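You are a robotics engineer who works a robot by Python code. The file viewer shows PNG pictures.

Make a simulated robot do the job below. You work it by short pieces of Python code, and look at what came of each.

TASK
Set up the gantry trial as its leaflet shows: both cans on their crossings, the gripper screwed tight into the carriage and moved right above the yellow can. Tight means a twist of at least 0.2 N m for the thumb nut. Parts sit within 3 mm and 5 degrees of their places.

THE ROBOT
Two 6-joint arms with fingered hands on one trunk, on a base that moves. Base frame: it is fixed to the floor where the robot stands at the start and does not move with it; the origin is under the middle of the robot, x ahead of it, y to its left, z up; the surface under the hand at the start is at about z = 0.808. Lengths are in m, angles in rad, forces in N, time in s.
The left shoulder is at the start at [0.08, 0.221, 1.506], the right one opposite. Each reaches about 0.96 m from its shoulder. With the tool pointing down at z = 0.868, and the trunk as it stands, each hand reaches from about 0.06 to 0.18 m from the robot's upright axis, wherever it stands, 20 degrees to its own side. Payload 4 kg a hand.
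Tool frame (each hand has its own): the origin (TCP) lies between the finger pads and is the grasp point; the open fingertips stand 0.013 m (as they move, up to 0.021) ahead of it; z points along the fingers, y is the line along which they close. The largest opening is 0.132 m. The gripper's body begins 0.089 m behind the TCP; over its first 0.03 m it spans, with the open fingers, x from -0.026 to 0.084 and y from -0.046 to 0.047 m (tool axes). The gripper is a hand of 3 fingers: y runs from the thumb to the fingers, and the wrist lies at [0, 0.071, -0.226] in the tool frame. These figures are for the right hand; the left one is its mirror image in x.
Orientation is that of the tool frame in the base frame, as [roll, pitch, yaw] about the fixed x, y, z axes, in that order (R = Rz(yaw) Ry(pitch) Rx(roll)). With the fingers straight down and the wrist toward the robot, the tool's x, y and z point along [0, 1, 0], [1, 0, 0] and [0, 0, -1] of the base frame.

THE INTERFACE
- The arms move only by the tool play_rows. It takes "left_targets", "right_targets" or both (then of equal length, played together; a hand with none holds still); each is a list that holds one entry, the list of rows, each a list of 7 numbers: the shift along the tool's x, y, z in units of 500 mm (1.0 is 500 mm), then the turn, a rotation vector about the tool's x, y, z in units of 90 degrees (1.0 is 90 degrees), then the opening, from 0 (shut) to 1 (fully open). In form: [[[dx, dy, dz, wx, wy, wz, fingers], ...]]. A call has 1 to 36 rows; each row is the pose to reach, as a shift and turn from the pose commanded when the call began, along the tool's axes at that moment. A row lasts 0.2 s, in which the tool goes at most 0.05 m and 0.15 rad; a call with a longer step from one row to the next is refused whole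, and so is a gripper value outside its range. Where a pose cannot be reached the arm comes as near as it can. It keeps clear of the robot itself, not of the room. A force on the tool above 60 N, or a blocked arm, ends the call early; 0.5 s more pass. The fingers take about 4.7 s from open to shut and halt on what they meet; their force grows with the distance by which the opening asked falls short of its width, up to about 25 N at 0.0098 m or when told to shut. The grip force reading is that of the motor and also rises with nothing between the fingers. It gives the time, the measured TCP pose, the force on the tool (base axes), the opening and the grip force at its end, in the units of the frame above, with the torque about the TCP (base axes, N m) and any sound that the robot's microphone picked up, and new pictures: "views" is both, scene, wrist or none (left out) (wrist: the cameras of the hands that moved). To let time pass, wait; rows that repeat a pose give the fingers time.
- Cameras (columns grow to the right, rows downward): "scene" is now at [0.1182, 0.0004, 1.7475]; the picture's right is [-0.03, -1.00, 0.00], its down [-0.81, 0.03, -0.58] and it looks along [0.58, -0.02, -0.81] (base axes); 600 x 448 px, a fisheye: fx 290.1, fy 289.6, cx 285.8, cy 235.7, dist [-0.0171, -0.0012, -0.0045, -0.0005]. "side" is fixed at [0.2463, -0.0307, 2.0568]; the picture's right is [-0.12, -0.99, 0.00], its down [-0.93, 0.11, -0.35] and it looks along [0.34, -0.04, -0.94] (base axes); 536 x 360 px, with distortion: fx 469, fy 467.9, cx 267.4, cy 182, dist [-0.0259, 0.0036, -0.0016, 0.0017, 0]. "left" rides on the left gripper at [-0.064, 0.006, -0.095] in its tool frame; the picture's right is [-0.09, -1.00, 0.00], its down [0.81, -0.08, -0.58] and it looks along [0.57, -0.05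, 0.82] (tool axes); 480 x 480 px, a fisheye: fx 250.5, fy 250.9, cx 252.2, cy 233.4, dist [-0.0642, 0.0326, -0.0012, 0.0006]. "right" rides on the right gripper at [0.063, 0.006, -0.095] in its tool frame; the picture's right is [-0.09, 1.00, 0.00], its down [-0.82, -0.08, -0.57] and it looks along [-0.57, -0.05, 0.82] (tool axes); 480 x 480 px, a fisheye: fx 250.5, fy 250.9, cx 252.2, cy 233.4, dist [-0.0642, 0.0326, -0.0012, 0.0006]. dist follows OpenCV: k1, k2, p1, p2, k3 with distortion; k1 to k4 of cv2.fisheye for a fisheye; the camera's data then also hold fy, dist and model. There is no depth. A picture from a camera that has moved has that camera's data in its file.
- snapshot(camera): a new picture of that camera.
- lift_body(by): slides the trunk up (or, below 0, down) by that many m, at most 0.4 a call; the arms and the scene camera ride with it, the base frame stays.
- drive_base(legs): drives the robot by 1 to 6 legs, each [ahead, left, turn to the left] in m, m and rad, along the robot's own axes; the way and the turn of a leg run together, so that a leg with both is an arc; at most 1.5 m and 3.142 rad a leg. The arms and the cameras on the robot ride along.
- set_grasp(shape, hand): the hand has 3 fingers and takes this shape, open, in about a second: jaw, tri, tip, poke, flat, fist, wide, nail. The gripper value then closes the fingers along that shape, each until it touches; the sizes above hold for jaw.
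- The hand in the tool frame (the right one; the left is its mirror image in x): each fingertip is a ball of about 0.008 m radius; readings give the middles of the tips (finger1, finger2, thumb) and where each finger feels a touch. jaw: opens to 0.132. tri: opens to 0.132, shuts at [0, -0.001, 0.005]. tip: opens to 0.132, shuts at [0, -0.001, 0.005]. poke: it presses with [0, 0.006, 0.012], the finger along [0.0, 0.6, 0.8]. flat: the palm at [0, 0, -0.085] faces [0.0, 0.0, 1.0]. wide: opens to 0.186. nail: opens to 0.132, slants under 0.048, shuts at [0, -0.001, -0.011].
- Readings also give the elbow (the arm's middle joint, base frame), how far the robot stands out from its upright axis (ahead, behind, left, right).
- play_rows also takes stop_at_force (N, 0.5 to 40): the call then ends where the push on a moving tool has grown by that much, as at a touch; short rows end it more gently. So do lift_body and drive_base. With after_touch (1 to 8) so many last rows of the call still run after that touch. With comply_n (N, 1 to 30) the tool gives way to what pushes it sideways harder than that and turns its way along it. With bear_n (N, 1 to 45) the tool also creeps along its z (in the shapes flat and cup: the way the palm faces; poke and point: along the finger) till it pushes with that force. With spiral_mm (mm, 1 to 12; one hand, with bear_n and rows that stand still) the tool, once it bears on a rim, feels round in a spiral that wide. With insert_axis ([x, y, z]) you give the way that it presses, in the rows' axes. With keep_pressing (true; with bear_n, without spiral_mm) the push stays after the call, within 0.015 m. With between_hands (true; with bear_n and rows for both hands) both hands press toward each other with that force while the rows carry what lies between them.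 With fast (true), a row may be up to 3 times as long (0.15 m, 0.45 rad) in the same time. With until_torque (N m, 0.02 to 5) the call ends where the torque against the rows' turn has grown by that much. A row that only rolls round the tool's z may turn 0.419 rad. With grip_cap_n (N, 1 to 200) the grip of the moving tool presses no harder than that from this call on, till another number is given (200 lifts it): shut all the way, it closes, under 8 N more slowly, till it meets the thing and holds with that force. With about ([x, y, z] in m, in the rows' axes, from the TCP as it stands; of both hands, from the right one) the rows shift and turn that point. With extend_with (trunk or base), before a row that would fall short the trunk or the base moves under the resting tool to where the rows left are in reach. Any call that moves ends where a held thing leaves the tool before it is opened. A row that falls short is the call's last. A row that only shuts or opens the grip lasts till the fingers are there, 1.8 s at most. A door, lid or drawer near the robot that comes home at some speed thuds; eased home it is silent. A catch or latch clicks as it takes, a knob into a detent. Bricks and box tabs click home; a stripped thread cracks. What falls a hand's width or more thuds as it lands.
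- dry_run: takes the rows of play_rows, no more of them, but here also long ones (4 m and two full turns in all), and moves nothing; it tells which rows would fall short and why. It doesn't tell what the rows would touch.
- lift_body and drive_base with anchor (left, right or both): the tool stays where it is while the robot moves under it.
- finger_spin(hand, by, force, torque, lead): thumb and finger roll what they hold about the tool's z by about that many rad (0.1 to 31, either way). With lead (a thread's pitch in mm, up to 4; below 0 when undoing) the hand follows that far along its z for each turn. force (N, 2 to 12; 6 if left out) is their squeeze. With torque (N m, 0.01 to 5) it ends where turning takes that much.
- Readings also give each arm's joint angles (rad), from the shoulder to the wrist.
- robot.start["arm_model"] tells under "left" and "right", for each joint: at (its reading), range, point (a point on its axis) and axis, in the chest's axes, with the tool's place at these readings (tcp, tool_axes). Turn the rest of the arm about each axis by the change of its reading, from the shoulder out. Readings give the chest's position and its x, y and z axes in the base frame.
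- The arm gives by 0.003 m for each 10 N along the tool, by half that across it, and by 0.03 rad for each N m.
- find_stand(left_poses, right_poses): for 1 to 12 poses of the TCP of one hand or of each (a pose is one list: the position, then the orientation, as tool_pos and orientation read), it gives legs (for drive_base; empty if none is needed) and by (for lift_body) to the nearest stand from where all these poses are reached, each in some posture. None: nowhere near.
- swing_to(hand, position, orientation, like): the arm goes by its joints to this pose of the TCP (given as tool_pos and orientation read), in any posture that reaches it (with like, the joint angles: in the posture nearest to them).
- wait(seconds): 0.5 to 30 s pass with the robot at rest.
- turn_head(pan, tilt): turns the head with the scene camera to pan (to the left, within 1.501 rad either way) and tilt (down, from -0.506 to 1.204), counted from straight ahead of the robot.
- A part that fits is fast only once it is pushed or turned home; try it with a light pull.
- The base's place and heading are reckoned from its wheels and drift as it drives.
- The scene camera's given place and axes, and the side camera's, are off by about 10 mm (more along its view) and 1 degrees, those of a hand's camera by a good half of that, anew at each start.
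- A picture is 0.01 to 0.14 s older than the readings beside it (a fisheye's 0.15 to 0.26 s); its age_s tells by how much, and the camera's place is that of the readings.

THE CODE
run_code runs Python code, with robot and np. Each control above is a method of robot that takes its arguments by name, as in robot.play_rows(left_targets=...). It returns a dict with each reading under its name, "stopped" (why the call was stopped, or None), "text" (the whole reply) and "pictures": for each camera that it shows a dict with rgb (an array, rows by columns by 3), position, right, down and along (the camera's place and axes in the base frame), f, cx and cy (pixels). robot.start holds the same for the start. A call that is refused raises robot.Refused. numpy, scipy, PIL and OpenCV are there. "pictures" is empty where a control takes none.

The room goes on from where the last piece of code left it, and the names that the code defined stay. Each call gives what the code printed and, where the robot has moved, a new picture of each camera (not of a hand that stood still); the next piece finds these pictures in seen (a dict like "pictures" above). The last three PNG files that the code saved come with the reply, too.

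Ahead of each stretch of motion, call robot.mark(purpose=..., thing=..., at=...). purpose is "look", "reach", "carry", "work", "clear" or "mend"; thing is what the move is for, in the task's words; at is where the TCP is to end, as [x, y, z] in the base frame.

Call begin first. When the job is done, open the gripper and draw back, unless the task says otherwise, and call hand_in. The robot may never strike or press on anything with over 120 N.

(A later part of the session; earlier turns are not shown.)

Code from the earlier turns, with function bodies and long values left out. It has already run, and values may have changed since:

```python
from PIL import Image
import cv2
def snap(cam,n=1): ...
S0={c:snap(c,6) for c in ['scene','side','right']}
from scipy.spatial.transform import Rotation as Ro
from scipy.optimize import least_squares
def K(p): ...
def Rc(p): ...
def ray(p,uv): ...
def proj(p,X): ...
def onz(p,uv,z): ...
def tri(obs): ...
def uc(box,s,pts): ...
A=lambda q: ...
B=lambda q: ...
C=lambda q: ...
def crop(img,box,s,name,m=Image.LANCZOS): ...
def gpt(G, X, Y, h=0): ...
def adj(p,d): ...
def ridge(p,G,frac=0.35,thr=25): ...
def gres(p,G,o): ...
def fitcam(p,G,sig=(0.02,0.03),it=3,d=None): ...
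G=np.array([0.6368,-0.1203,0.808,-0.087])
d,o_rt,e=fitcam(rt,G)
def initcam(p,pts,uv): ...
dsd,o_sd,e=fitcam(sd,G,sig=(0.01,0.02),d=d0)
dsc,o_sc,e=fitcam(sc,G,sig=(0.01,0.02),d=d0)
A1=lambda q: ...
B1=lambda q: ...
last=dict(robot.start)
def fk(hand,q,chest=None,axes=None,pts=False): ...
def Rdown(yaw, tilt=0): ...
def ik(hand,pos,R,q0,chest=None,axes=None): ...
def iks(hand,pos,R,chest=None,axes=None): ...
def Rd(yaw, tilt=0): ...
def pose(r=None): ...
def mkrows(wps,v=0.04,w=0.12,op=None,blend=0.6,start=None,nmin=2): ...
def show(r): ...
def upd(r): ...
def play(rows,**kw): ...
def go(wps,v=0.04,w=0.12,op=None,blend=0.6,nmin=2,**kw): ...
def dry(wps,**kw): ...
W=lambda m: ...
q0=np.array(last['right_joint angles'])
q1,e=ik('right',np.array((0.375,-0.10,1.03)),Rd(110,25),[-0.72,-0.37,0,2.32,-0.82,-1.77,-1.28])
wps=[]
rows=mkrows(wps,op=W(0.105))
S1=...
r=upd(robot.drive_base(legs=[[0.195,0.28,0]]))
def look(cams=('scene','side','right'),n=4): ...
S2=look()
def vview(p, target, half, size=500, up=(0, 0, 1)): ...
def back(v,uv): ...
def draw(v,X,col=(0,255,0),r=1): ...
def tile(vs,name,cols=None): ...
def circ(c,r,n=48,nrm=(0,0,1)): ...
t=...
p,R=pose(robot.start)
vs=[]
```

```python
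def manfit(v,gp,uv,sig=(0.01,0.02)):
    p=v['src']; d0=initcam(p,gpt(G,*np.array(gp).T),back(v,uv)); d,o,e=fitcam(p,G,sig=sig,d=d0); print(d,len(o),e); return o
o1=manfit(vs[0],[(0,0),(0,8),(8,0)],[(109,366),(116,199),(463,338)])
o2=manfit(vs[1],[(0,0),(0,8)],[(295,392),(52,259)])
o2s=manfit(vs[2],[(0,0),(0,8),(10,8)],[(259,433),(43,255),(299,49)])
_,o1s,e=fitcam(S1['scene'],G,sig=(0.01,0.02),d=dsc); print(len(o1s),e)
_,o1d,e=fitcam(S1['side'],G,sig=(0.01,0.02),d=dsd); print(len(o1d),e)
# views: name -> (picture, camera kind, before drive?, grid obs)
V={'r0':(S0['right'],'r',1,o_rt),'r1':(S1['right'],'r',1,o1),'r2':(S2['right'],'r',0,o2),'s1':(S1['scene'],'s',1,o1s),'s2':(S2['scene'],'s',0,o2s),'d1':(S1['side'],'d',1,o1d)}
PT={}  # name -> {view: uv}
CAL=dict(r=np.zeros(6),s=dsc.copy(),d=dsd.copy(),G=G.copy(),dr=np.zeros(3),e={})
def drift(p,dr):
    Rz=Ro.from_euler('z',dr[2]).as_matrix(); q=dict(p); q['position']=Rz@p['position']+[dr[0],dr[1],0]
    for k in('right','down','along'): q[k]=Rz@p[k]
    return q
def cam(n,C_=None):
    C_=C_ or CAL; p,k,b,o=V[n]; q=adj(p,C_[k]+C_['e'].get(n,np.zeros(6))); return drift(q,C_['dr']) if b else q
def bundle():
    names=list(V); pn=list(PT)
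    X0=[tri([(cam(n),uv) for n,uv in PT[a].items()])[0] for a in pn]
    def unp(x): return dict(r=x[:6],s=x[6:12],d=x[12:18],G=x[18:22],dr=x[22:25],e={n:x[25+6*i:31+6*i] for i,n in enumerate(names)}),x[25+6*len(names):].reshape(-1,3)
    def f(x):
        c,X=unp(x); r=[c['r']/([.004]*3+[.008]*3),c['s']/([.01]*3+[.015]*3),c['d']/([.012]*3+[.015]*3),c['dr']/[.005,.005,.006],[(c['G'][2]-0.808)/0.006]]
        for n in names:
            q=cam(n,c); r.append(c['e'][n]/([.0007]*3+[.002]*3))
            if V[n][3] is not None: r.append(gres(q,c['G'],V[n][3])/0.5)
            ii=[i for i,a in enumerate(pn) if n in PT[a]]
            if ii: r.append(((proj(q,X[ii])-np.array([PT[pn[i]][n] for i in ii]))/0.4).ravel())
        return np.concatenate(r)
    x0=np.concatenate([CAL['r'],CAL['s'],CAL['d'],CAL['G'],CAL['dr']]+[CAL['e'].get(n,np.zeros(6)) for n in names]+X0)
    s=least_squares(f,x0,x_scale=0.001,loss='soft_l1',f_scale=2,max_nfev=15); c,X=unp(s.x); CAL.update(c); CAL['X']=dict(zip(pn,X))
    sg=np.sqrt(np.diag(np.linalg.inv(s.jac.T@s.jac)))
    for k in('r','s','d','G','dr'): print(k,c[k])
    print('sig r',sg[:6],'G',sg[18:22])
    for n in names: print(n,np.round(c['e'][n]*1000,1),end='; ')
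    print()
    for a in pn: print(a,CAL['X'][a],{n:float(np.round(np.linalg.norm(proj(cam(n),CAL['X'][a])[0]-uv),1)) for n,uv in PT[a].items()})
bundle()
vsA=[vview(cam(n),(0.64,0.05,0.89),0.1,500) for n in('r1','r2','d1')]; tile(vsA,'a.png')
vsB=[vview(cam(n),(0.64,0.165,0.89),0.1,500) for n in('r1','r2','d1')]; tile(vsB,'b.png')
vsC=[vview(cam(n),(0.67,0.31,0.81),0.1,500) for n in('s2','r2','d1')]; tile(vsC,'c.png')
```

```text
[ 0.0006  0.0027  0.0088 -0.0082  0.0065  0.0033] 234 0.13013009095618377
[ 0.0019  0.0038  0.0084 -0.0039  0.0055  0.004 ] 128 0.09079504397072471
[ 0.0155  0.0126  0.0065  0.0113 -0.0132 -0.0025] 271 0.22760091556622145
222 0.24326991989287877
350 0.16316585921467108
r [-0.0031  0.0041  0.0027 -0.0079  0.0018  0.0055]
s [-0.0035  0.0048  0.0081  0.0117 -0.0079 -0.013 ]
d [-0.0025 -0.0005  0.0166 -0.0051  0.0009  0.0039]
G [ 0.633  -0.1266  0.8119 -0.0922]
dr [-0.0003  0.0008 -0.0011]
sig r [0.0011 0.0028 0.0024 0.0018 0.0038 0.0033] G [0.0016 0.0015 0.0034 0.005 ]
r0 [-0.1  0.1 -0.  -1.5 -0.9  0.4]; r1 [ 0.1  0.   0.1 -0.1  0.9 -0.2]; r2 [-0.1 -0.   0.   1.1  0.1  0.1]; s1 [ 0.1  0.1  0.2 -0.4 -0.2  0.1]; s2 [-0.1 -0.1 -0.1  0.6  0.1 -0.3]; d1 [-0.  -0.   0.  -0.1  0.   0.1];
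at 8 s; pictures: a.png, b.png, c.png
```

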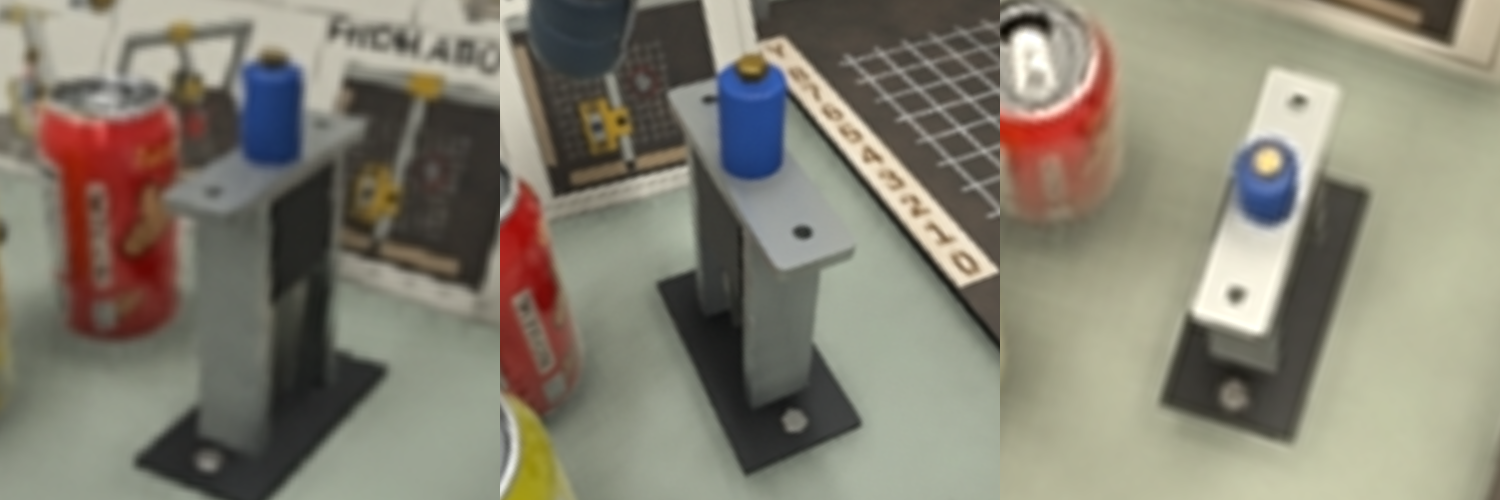

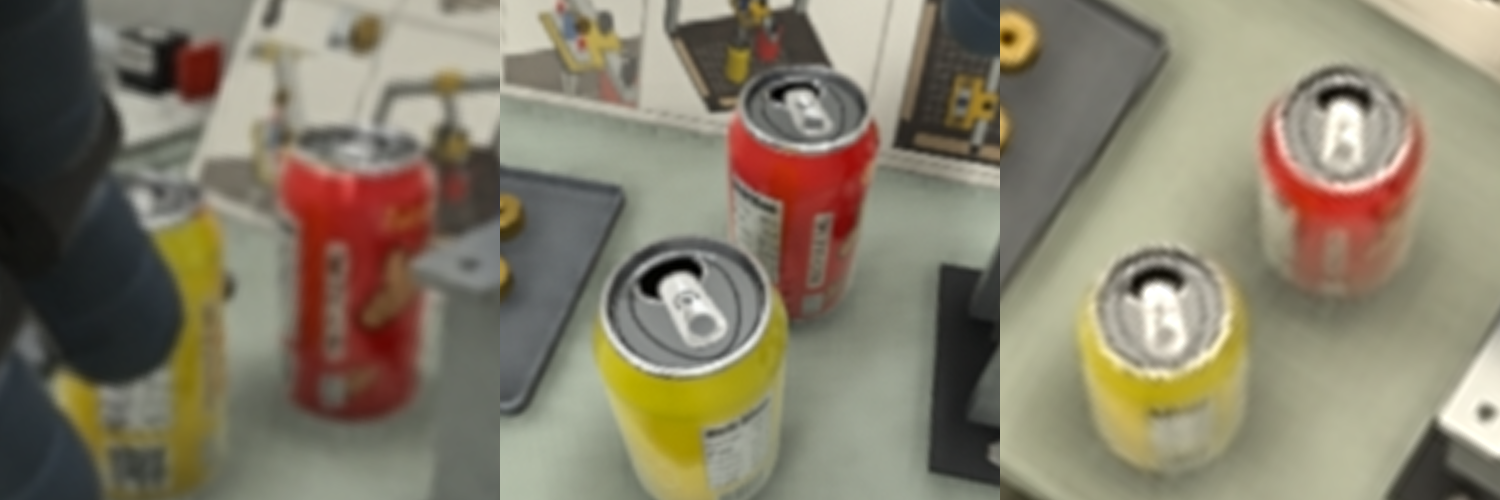

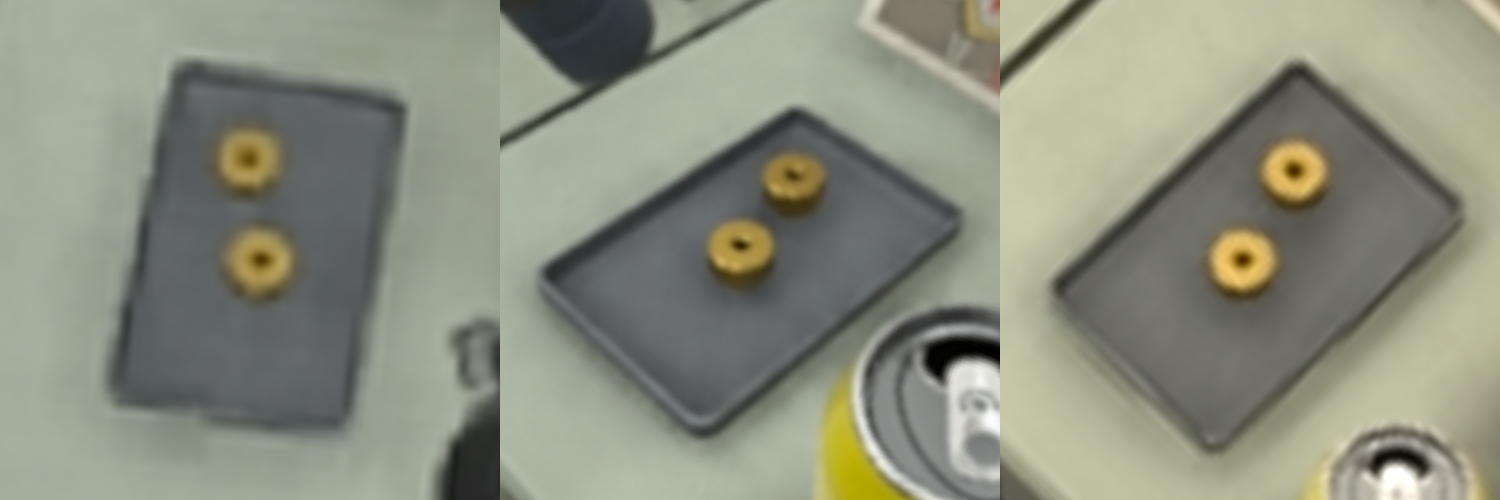

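```python
def addpt(name,vs,names,uvs,size=500):
    for i,(v,n,uv) in enumerate(zip(vs,names,uvs)):
        if uv is not None: PT.setdefault(name,{})[n]=back(v,(uv[0]%size,uv[1]%size))[0]
N=('r1','r2','d1')
addpt('holeN',vsA,N,[(212,191),(803,232),(1236,294)])
addpt('holeF',vsA,N,[(321,125),(710,99),(1297,101)])
addpt('sbolt',vsA,N,[(208,459),(794,419),(1234,395)])
addpt('gtop',vsA,N,[(271,52),(752,63),(1268,160)])
addpt('red',vsB,N,[(360,148),(803,108),(1343,127)])
addpt('yel',vsB,N,[None,(686,302),(1160,309)])
N=('s2','r2','d1')
addpt('nutF',vsC,N,[(248,158),(794,175),(1294,170)])
addpt('nutN',vsC,N,[(260,260),(741,244),(1243,259)])
bundle()
ND=('s1','s2','d1')
vsD=[vview(cam(n),(0.83,-0.42,1.04),0.12,500,up=(1,0,0)) for n in ND]; tile(vsD,'a.png')
vsE=[vview(cam('r1'),(0.75,-0.42,1.04),0.2,900)]; tile(vsE,'b.png')
vs=[]
for a in('yel','red'):
    c=CAL['X'][a]; v=vview(cam('r2'),c-[0,0,.04],0.08,700); draw(v,circ(c,0.027)); draw(v,circ(c-[0,0,0.018],0.033),(0,0,255)); draw(v,circ(c-[0,0,0.11],0.033),(0,0,255)); vs.append(v)
tile(vs,'c.png')
```

```text
r [-0.0031  0.0045  0.0028 -0.0073  0.0011  0.006 ]
s [-0.0031  0.0055  0.008   0.0121 -0.008  -0.0133]
d [-0.0017  0.0034  0.0169 -0.0023  0.0005  0.0041]
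G [ 0.6328 -0.1271  0.8119 -0.0921]
dr [-0.0005  0.0001 -0.0005]
sig r [0.0011 0.0027 0.0024 0.0017 0.0037 0.0033] G [0.0015 0.0014 0.0034 0.0049]
r0 [-0.1  0.1 -0.  -1.9 -0.6  0.3]; r1 [ 0.1 -0.1  0.1 -0.1  0.9 -0.1]; r2 [-0.1  0.1 -0.   1.5 -0.2  0.2]; s1 [ 0.   0.1  0.2 -0.2 -0.3  0.3]; s2 [-0.1 -0.  -0.1  0.4  0.1 -0.6]; d1 [-0.   0.   0.  -0.   0.   0.1]; 
holeN [0.6072 0.0483 0.929 ] {'r1': 0.0, 'r2': 0.1, 'd1': 0.1}
holeF [0.6897 0.0406 0.9286] {'r1': 0.5, 'r2': 0.3, 'd1': 0.4}
sbolt [0.6017 0.0486 0.8134] {'r1': 0.3, 'r2': 0.3, 'd1': 0.3}
gtop [0.6481 0.0446 0.9696] {'r1': 0.2, 'r2': 0.2, 'd1': 0.3}
red [0.6918 0.1494 0.922 ] {'r1': 0.4, 'r2': 0.2, 'd1': 0.2}
yel [0.5913 0.1791 0.9211] {'r2': 0.0, 'd1': 0.0}
nutF [0.7019 0.3132 0.8264] {'s2': 0.1, 'r2': 0.1, 'd1': 0.0}
nutN [0.6589 0.3045 0.8269] {'s2': 0.1, 'r2': 0.0, 'd1': 0.1}
at 8 s; pictures: a.png, b.png, c.png
```

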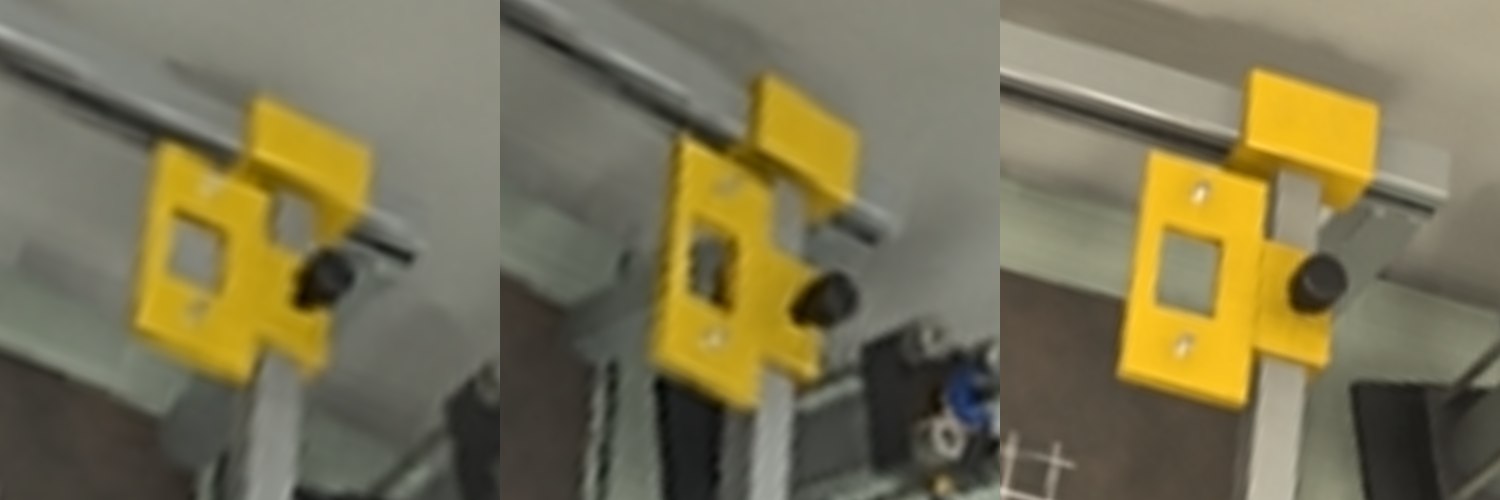

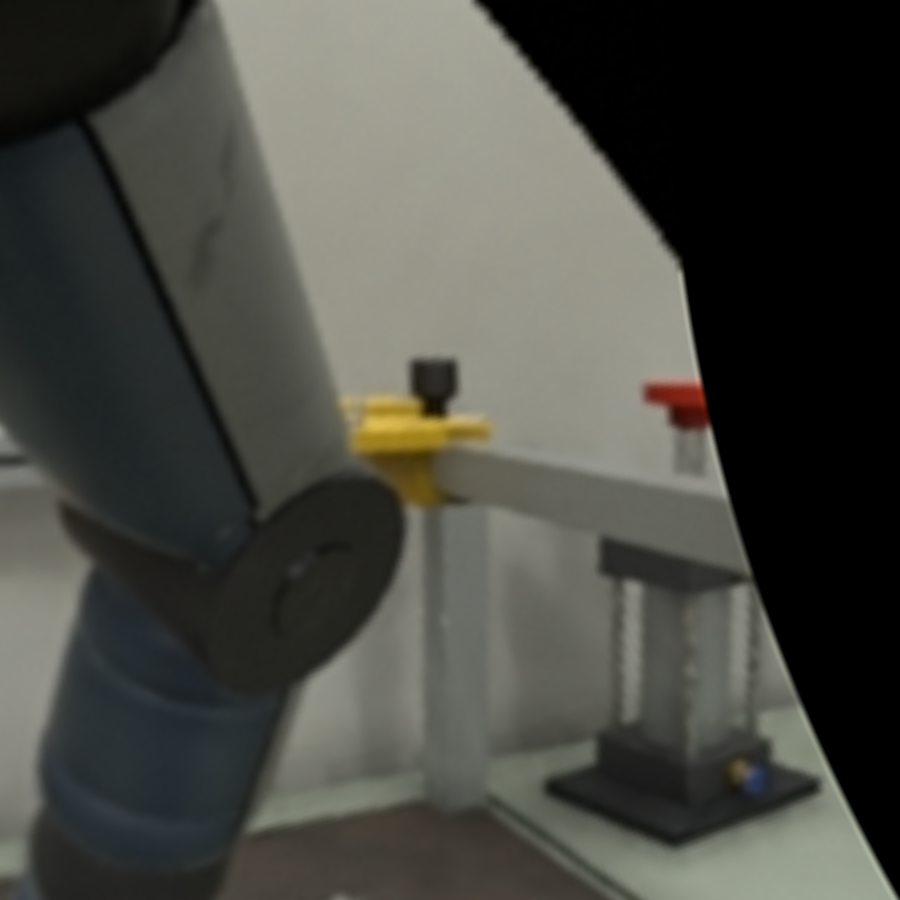

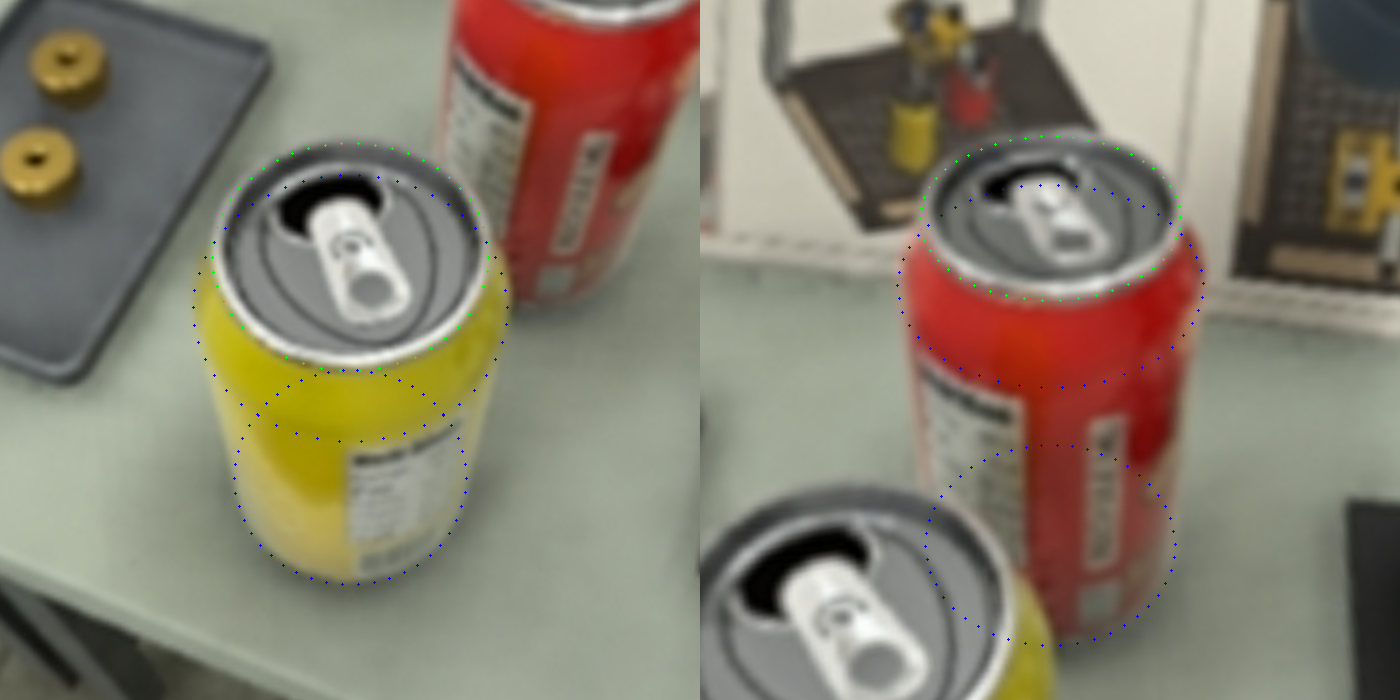

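```python
addpt('pFL',vsD,ND,[(160,142),(681,137),(1151,151)])
addpt('pNL',vsD,ND,[(135,322),(653,354),(1118,371)])
addpt('pNR',vsD,ND,[(247,377),(754,404),(1246,402)])
addpt('knob',vsD,ND,[(333,271),(836,294),(1322,277)]); PT['knob']['r1']=back(vsE[0],(434,360))[0]
bundle()
def togrid(X):
    g=CAL['G']; d=np.array(X)-g[:3]; return np.array([d@[np.sin(g[3]),-np.cos(g[3]),0],d@[np.cos(g[3]),np.sin(g[3]),0],d[2]])*1000
for a in('pFL','pNL','pNR','knob'): print(a,togrid(CAL['X'][a]))
Rg=Rd(110,25); c=CAL['X']['yel']-[0,0,0.036]; pg=c-0.0047*Rg[:,2]
rows=mkrows([(pg-[0.008,0.002,-0.05],Rg),(pg,Rg,0.02)],v=0.03,op=W(0.092))
t=robot.dry_run(right_targets=[rows])['text']; print(pg,t)
if t.startswith('every'):
    robot.mark(purpose='reach',thing='yellow can',at=pg.tolist())
    r=play(rows); S3=look(('right',)); V['r3']=(S3['right'],'r',0,None)
    p,R=S3['pose']; v=vview(cam('r3'),p,0.1,1000); draw(v,circ(CAL['X']['yel'],0.027))
    for t in last['right_fingertips']: c=p+R@t; draw(v,circ(c,0.008,nrm=c-v['position']))
    tile([v],'a.png')
```

```text
r [-0.0031  0.0044  0.0029 -0.0073  0.0012  0.006 ]
s [-0.0036  0.0046  0.0077  0.0114 -0.0078 -0.0132]
d [-0.0007  0.0044  0.0169 -0.0015 -0.0002  0.0043]
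G [ 0.6329 -0.1271  0.8118 -0.0922]
dr [-0.0004  0.0002 -0.0006]
sig r [0.0011 0.0027 0.0024 0.0017 0.0037 0.0033] G [0.0015 0.0014 0.0034 0.0049]
r0 [-0.1  0.1 -0.  -1.9 -0.6  0.3]; r1 [ 0.1 -0.1  0.1 -0.   0.9 -0.2]; r2 [-0.1  0.1 -0.   1.4 -0.2  0.2]; s1 [ 0.   0.1  0.2 -0.3 -0.2  0.2]; s2 [-0.1 -0.1 -0.2  0.5  0.  -0.5]; d1 [-0.   0.   0.  -0.  -0.   0.1]; 
holeN [0.6072 0.0483 0.9289] {'r1': 0.1, 'r2': 0.1, 'd1': 0.1}
holeF [0.6898 0.0406 0.9285] {'r1': 0.5, 'r2': 0.3, 'd1': 0.4}
sbolt [0.6017 0.0486 0.8133] {'r1': 0.3, 'r2': 0.3, 'd1': 0.3}
gtop [0.6481 0.0446 0.9695] {'r1': 0.2, 'r2': 0.2, 'd1': 0.3}
red [0.6919 0.1494 0.9219] {'r1': 0.4, 'r2': 0.2, 'd1': 0.2}
yel [0.5914 0.1791 0.921 ] {'r2': 0.0, 'd1': 0.0}
nutF [0.7024 0.3135 0.8257] {'s2': 0.1, 'r2': 0.1, 'd1': 0.1}
nutN [0.6593 0.3049 0.8262] {'s2': 0.1, 'r2': 0.0, 'd1': 0.1}
pFL [ 0.8687 -0.366   1.0477] {'s1': 0.3, 's2': 0.3, 'd1': 0.2}
pNL [ 0.75   -0.3528  1.0484] {'s1': 0.7, 's2': 0.4, 'd1': 0.1}
pNR [ 0.7453 -0.4147  1.0478] {'s1': 0.3, 's2': 0.1, 'd1': 0.1}
knob [ 0.8    -0.4413  1.078 ] {'s1': 0.4, 's2': 0.4, 'd1': 0.2, 'r1': 0.2}
pFL [216.2613 256.7684 235.8571]
pNL [213.9464 137.3829 236.6386]
pNR [276.0657 138.3804 235.988 ]
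knob [297.4928 195.3715 266.2106]
[0.5895 0.1785 0.8892] every row is in reach
right fingertips at the last pose, as now bent (base frame): [[0.561, 0.233, 0.879], [0.581, 0.241, 0.89], [0.613, 0.121, 0.885]]
t 10.5 stop: None | pos [0.5907 0.1792 0.8894] rpy [-3.14, 0.437, -2.791] F [0.3, -0.4, -0.4] M [0.02, 0.01, -0.01] w 0.0937 g 0.0 q [-0.66 -0.34  0.    1.88 -0.8  -1.44 -1.03]
   right joints allow a turn about the tool's z of : [4.363, -1.396]
at 10 s; pictures: scene, right, side, a.png
```

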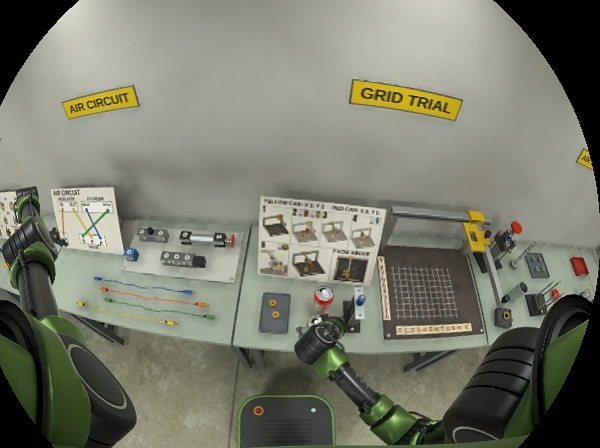

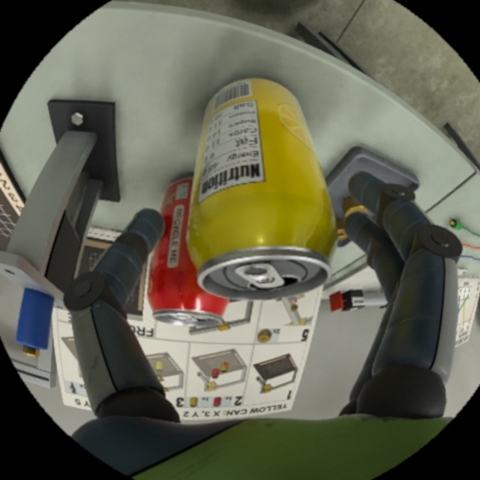

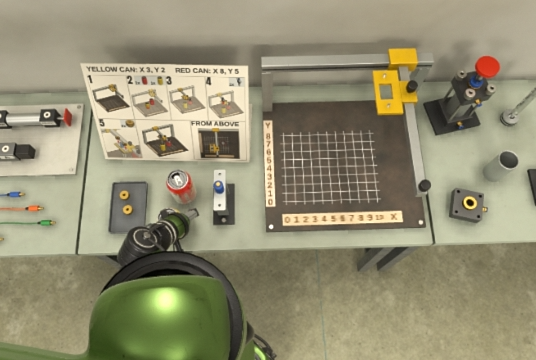

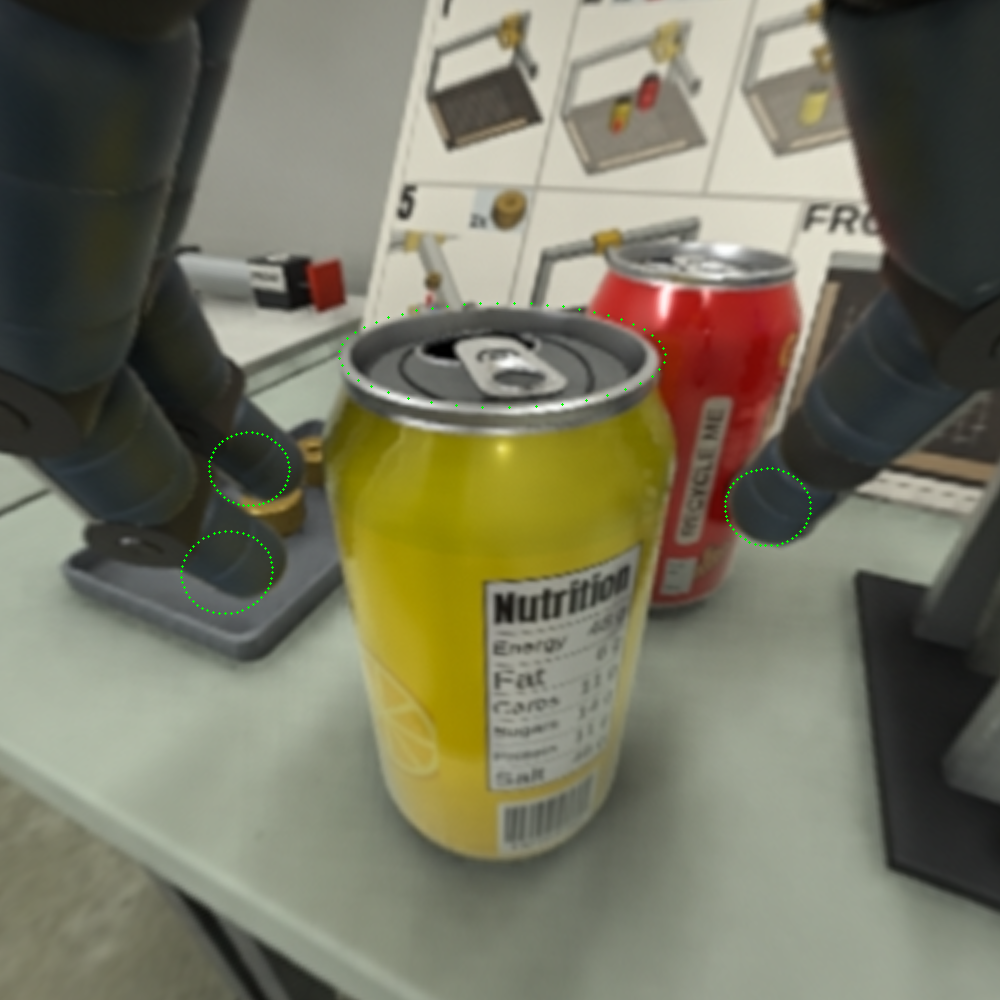

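```python
def grip(op,n=1,**kw): return play([[0,0,0,0,0,0,float(op)]]*n,**kw)
r=grip(0,2,grip_cap_n=7); print(r['right_fingertips'])
S4=look(('right',)); V['r4']=(S4['right'],'r',0,None)
p,R=S4['pose']; v=vview(cam('r4'),p,0.1,1000); draw(v,circ(CAL['X']['yel'],0.027))
for t in last['right_fingertips']: c=p+R@t; draw(v,circ(c,0.008,nrm=c-v['position']))
tile([v],'a.png')
```

```text
t 12.6 stop: None | pos [0.5907 0.1792 0.8894] rpy [-3.138, 0.437, -2.79] F [0.6, -0.8, -0.1] M [0.01, 0.0, -0.01] w 0.0588 g 6.5 q [-0.66 -0.34  0.    1.88 -0.8  -1.44 -1.03]
   left_mean force : [-0.02, -0.33, 0.02]
   right_mean force : [0.01, 0.13, 0.13]
   right_touch : [[0.0095, 0.0323, 0.0063], [-0.0119, 0.0312, 0.0052], [-0.0016, -0.0323, 0.0038]]
   right joints allow a turn about the tool's z of : [4.363, -1.396]
[[0.0115, 0.0376, 0.0053], [-0.0119, 0.0372, 0.0053], [-0.0002, -0.0386, 0.0039]]
at 13 s; pictures: scene, right, side, a.png
```

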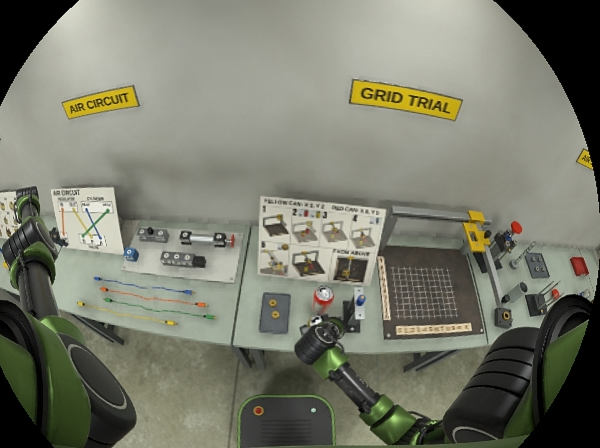

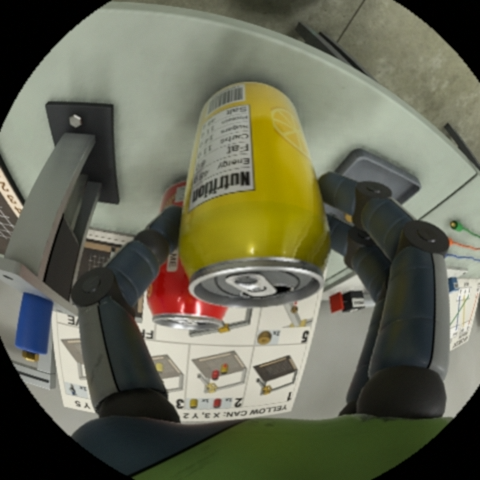

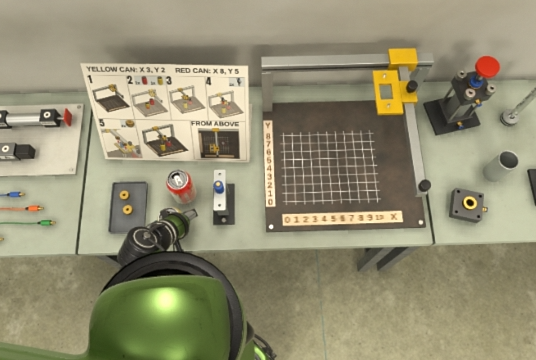

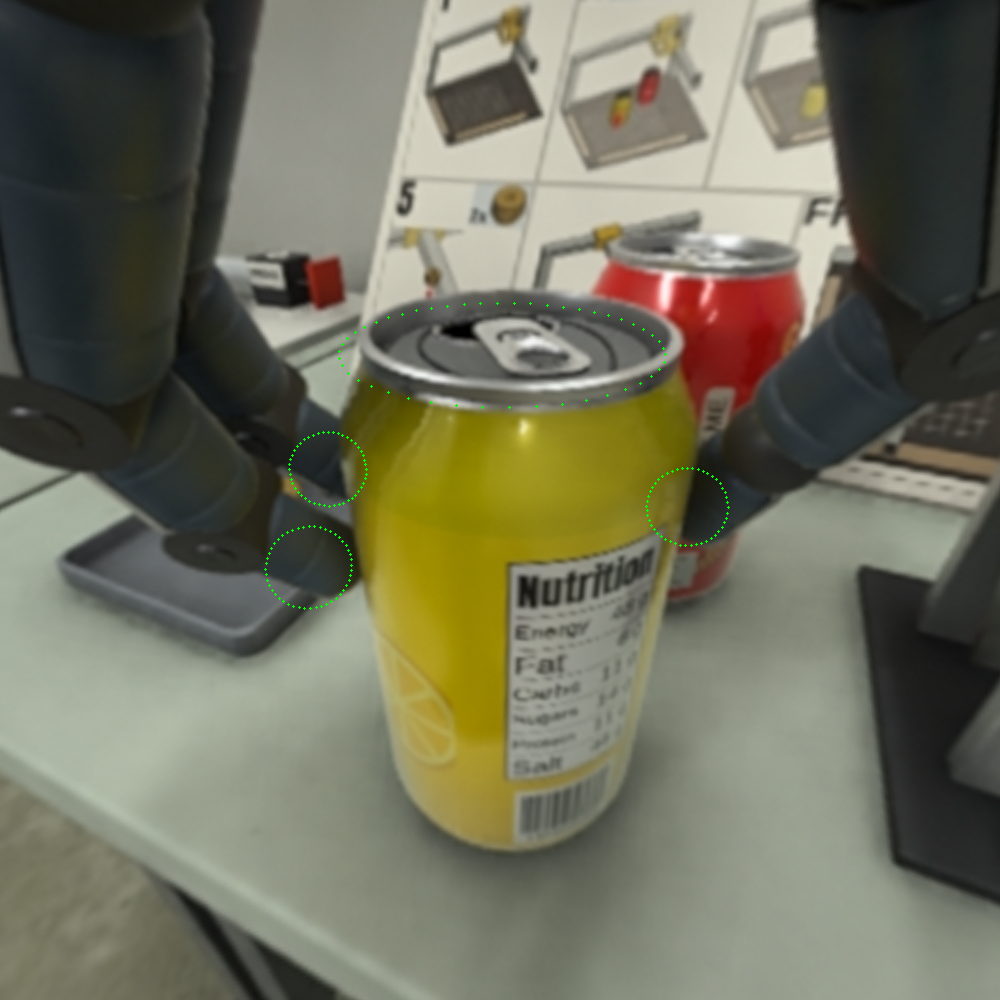

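```python
del V['r3']
def settle(rows,n=1): 
    a,b=np.array(rows[-2]),np.array(rows[-1]); return rows[:-1]+[(b-0.15*(b-a)).tolist()]+[rows[-1]]*n
p,R=pose(); R2=Rd(90,25); tg=gpt(CAL['G'],3,2); pt=np.r_[tg[:2]-0.0047*R2[:2,2],0.889+0.005+0.014]
rows=settle(mkrows([(p+[-0.003,0,0.035],R,0.02),((0.522,0.11,0.945),Rd(106,25)),((0.522,-0.02,0.945),Rd(100,25)),(pt+[-0.01,0.01,0.025],R2),(pt,R2,0.02)],v=0.035),2)
t=robot.dry_run(right_targets=[rows])['text']; print(pt,len(rows),t)
if t.startswith('every'):
    robot.mark(purpose='carry',thing='yellow can',at=(pt-[0,0,0.014]).tolist())
    r=play(rows); S5=look(); V['r5']=(S5['right'],'r',0,None)
    p,R=S5['pose']; v=vview(cam('r5'),p,0.12,1000); draw(v,gpt(CAL['G'],*np.mgrid[0:11,0:9].reshape(2,-1)),r=2); tile([v],'a.png')
```

```text
[ 0.6738 -0.2064  0.908 ] 21 right hand would fall short: row 11, 12, 13, 14, 15, 16, 17, 18, 19, 20, 21 (row 11: the arm would meet the robot's body; short by 0.035 m and 0.035 rad; another posture of the arm reaches the last pose; with extend_with the robot looks for a place from which the rows are in reach)
right fingertips at the last pose, as now bent (base frame): [[0.664, -0.169, 0.897], [0.686, -0.17, 0.907], [0.675, -0.246, 0.902]]
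at 13 s; pictures: scene, side
```

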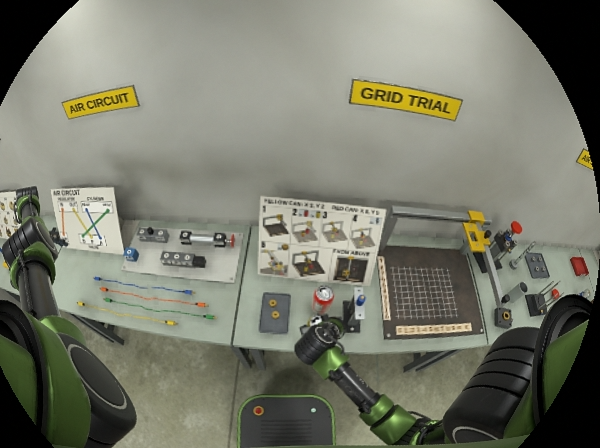

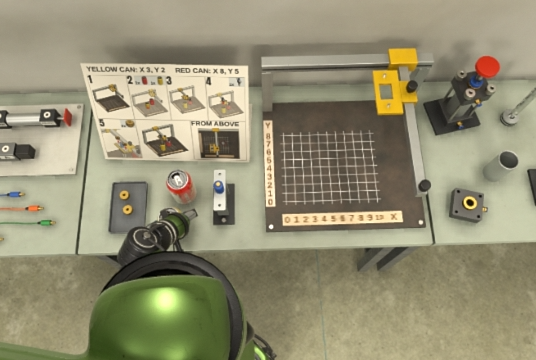

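```python
rows=settle(mkrows([(p+[0,0,0.04],R,0.02),((0.605,0.17,1.05),Rd(108,25)),((0.64,0.09,1.085),Rd(104,25)),((0.665,-0.03,1.085),Rd(98,25)),(pt+[0,0.01,0.05],R2),(pt,R2,0.02)],v=0.038),2)
t=robot.dry_run(right_targets=[rows])['text']; print(pt,len(rows),t)
if t.startswith('every'):
    robot.mark(purpose='carry',thing='yellow can',at=(pt-[0,0,0.014]).tolist())
    r=play(rows); S5=look(); V['r5']=(S5['right'],'r',0,None)
    p,R=S5['pose']; v=vview(cam('r5'),p,0.12,1000); draw(v,gpt(CAL['G'],*np.mgrid[0:11,0:9].reshape(2,-1)),r=2); tile([v],'a.png')
```

```text
[ 0.6738 -0.2064  0.908 ] 23 every row is in reach
right fingertips at the last pose, as now bent (base frame): [[0.664, -0.169, 0.897], [0.686, -0.17, 0.907], [0.675, -0.246, 0.902]]
t 17.4 stop: None | pos [ 0.6735 -0.2061  0.9062] rpy [3.141, 0.432, -3.141] F [0.2, 0.9, 0.0] M [0.0, 0.01, -0.01] w 0.0588 g 7.6 q [ 0.56 -0.06  0.    1.7  -0.46 -0.96 -1.84]
   right_touch : [[0.0094, 0.0317, 0.0066], [-0.0114, 0.031, 0.0046], [-0.001, -0.0322, 0.0043]]
   right joints allow a turn about the tool's z of : [5.411, -0.698]
at 17 s; pictures: scene, right, side, a.png
```

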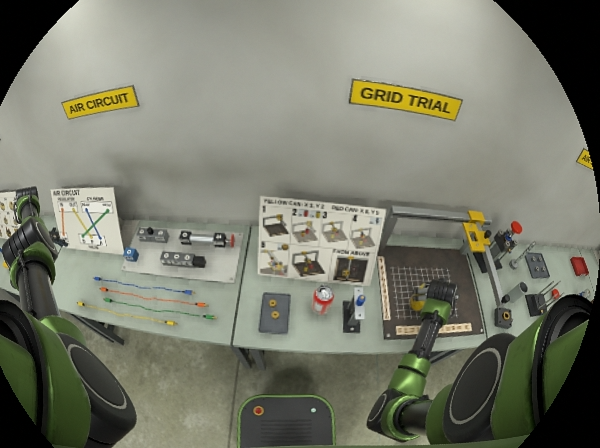

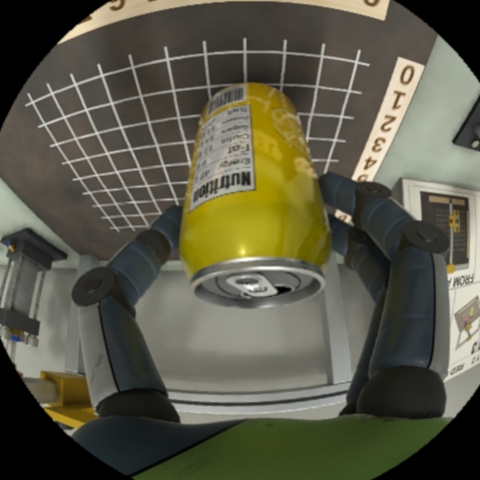

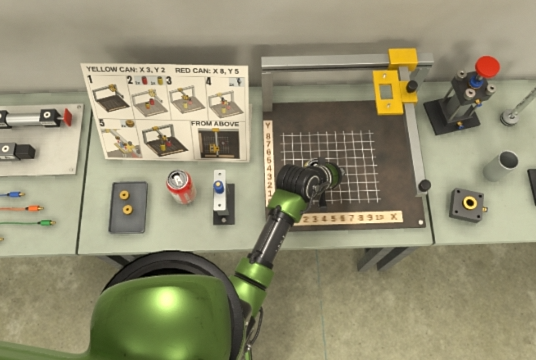

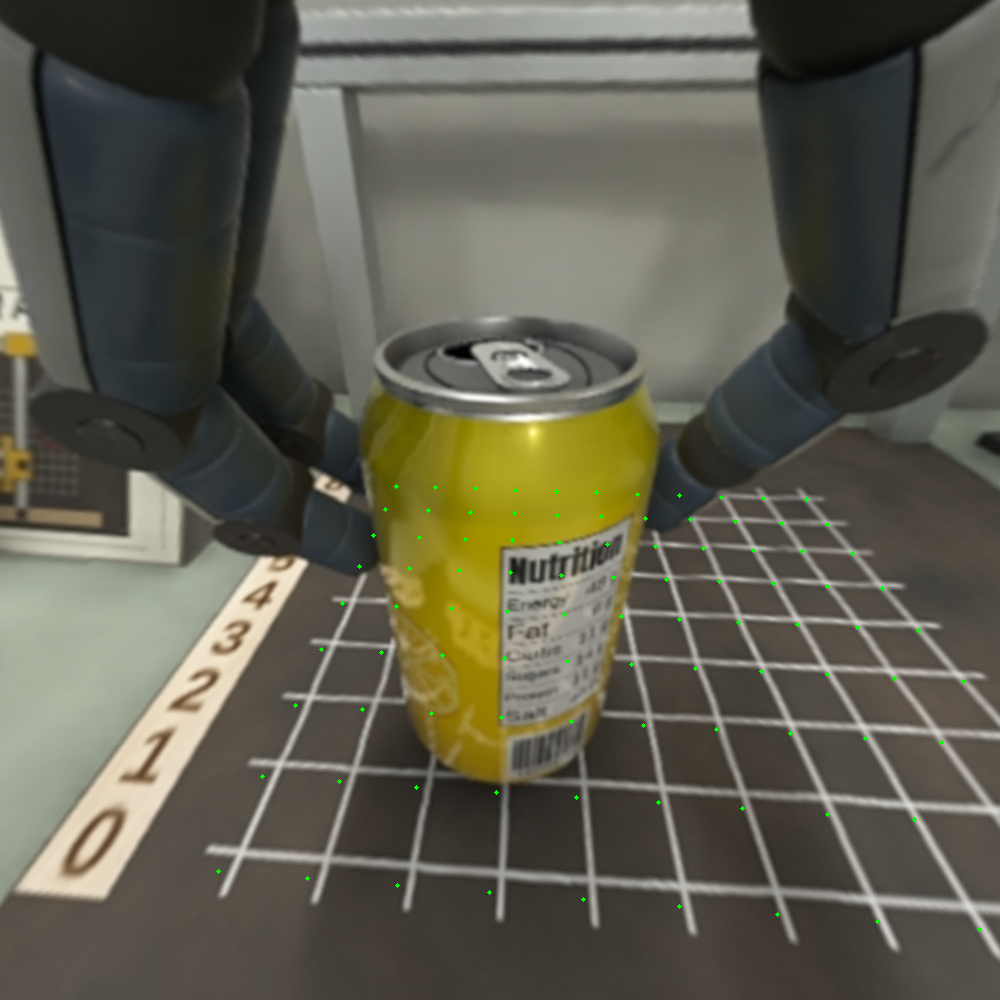

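```python
def addgrid(n,v=None,gp=None,uv=None,sig=(0.01,0.02)):
    G=CAL['G']; p=cam(n); d0=initcam(p,gpt(G,*np.array(gp).T),back(v,uv)) if v is not None else None
    d,o,e=fitcam(p,G,sig=sig,d=d0,it=4); print(n,d,len(o),e); V[n]=(*V[n][:3],o); return adj(p,d)
addgrid('r5',v,[(0,0),(5,0),(10,8),(3,0)],[(243,853),(686,886),(806,497),(502,872)])
bundle()
vs=[vview(cam('r5'),S5['pose'][0]+[0,0,-0.005],0.055,1100)]
tile(vs,'a.png')
vsA=[vview(cam('r4'),CAL['X'][a],0.025,400) for a in ('holeN','sbolt','gtop')]; tile(vsA,'b.png')
```

```text
r5 [ 0.0027 -0.001  -0.006  -0.0022  0.0022  0.0007] 208 0.1989111314516609
r [-0.0044  0.0057  0.0007 -0.0074  0.0061  0.0028]
s [ 0.0004  0.0038  0.0056  0.0109 -0.0115 -0.0179]
d [ 0.0013  0.0035  0.014  -0.0025 -0.0021 -0.0008]
G [ 0.6347 -0.1298  0.8135 -0.0862]
dr [ 0.0021 -0.0029 -0.0002]
sig r [0.0009 0.0027 0.0024 0.0014 0.0026 0.0021] G [0.0012 0.0012 0.0034 0.0032]
r0 [-0.  -0.3  0.7 -1.4 -1.7 -0.8]; r1 [-0.  -0.3  0.3  0.5  0.8  0.2]; r2 [-1.4  0.2  0.4  1.7 -0.5  0.2]; s1 [-0.1  0.1  0.2 -0.6 -0.7  0.5]; s2 [ 0.1 -0.1 -0.1  0.8  0.5 -0.8]; d1 [ 0.  0.  0. -0. -0. -0.]; r4 [ 0.  0. -0.  0.  0. -0.]; r5 [ 1.3  0.6 -2.4 -1.3  1.8  0.6]; 
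holeN [0.6082 0.0457 0.9304] {'r1': 0.1, 'r2': 0.1, 'd1': 0.1}
holeF [0.6909 0.0385 0.93  ] {'r1': 0.5, 'r2': 0.3, 'd1': 0.3}
sbolt [0.6026 0.046  0.8146] {'r1': 0.2, 'r2': 0.3, 'd1': 0.3}
gtop [0.6492 0.0423 0.9711] {'r1': 0.2, 'r2': 0.1, 'd1': 0.3}
red [0.6924 0.1477 0.9233] {'r1': 0.5, 'r2': 0.2, 'd1': 0.3}
yel [0.5917 0.177  0.9221] {'r2': 0.0, 'd1': 0.1}
nutF [0.7013 0.3117 0.8279] {'s2': 0.1, 'r2': 0.1, 'd1': 0.1}
nutN [0.6582 0.3027 0.8284] {'s2': 0.1, 'r2': 0.1, 'd1': 0.2}
pFL [ 0.8723 -0.3675  1.0491] {'s1': 0.3, 's2': 0.3, 'd1': 0.2}
pNL [ 0.7535 -0.355   1.05  ] {'s1': 0.6, 's2': 0.4, 'd1': 0.1}
pNR [ 0.7491 -0.4169  1.0494] {'s1': 0.3, 's2': 0.1, 'd1': 0.1}
knob [ 0.804  -0.4431  1.0797] {'s1': 0.4, 's2': 0.4, 'd1': 0.2, 'r1': 0.2}
at 17 s; pictures: a.png, b.png
```

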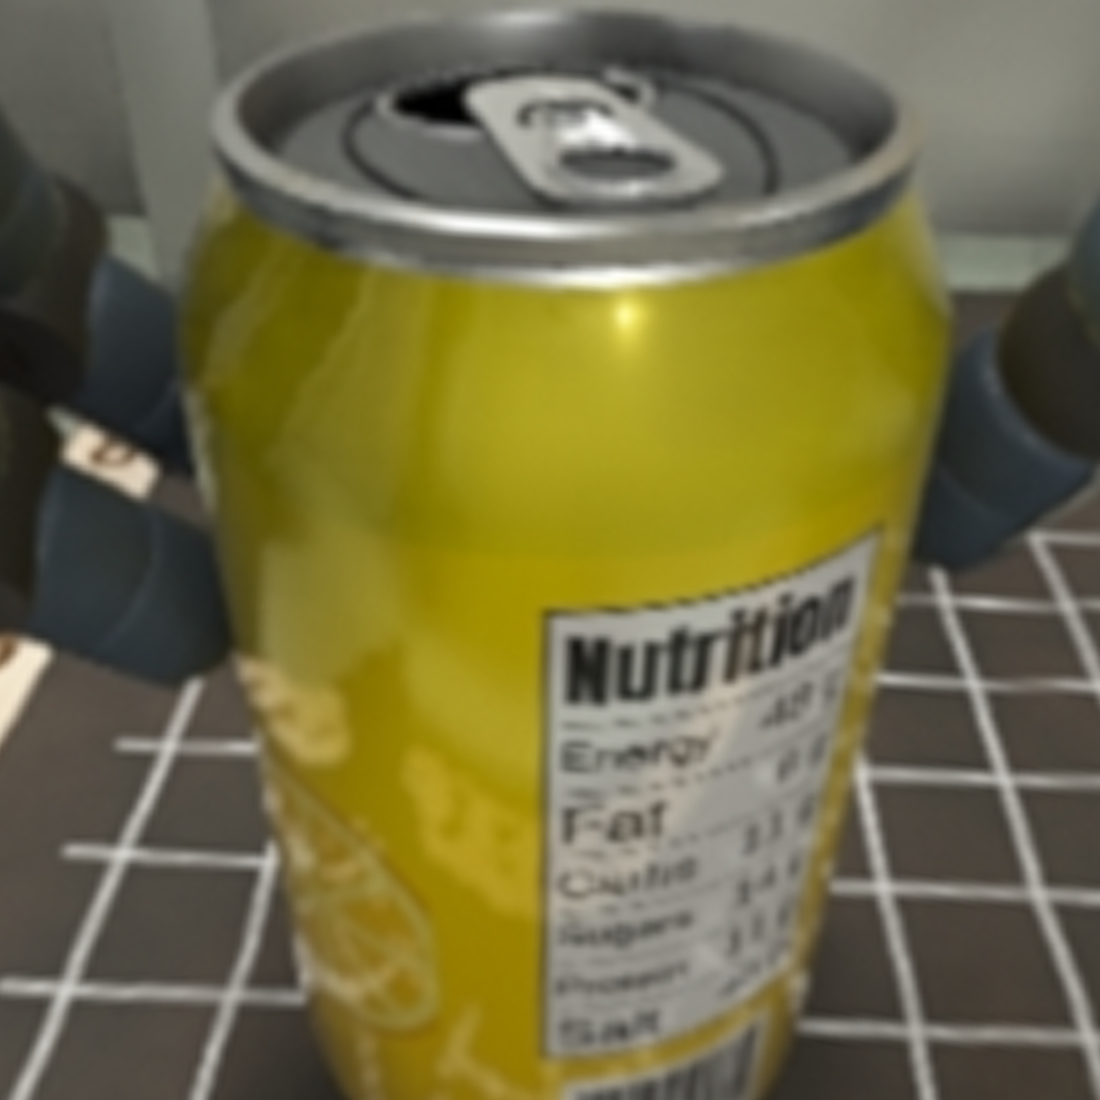

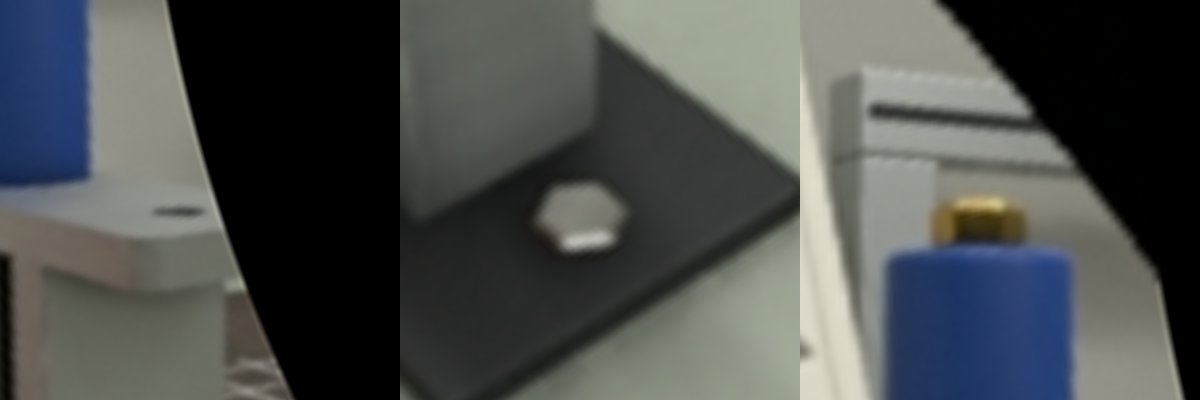

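```python
r=upd(robot.wait(seconds=0.5))
S6=look(('right',)); print(S6['right']['position'],S5['right']['position'],np.abs(S6['right']['rgb'].astype(float)-S5['right']['rgb']).mean())
V['r6']=(S6['right'],'r',0,None); CAL['e']['r6']=CAL['e']['r5'].copy(); c6=addgrid('r6'); c5=addgrid('r5'); print(togrid(c6['position']),togrid(c5['position']))
for S in (S3,S4,S5,S6): p,R=S['pose']; print(R.T@(S['right']['position']-p),S['right']['position'])
```

```text
t 17.9 stop: None | pos [ 0.6734 -0.206   0.9059] rpy [3.141, 0.432, -3.141] F [0.0, -0.1, -0.9] M [0.02, 0.03, 0.02] w 0.0588 g 6.9 q [ 0.56 -0.06  0.    1.7  -0.46 -0.96 -1.84]
   left_mean force : [0.12, -0.12, -0.11]
   right_mean force : [0.23, -0.4, -0.11]
   right_touch : [[0.0094, 0.0323, 0.0062], [-0.0111, 0.0311, 0.0056], [-0.0011, -0.0321, 0.0032]]
[ 0.5755 -0.1996  0.9665] [ 0.5755 -0.1996  0.9668] 5.4355078125
r6 [ 0.0005 -0.001   0.0006 -0.001  -0.0002 -0.0009] 210 0.19947913515649407
r5 [-0.0001 -0.0001 -0.0001 -0.0007  0.0007  0.0003] 208 0.19892220990698772
[ 77.4451 -51.3014 158.0551] [ 78.1499 -51.4535 159.4566]
[ 0.0643  0.0054 -0.0954] [0.4962 0.1506 0.9486]
[ 0.0643  0.0054 -0.0954] [0.4961 0.1506 0.9486]
[ 0.0636  0.0066 -0.0961] [ 0.5755 -0.1996  0.9668]
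[ 0.0635  0.0065 -0.096 ] [ 0.5755 -0.1996  0.9665]
at 18 s; pictures: scene, side
```

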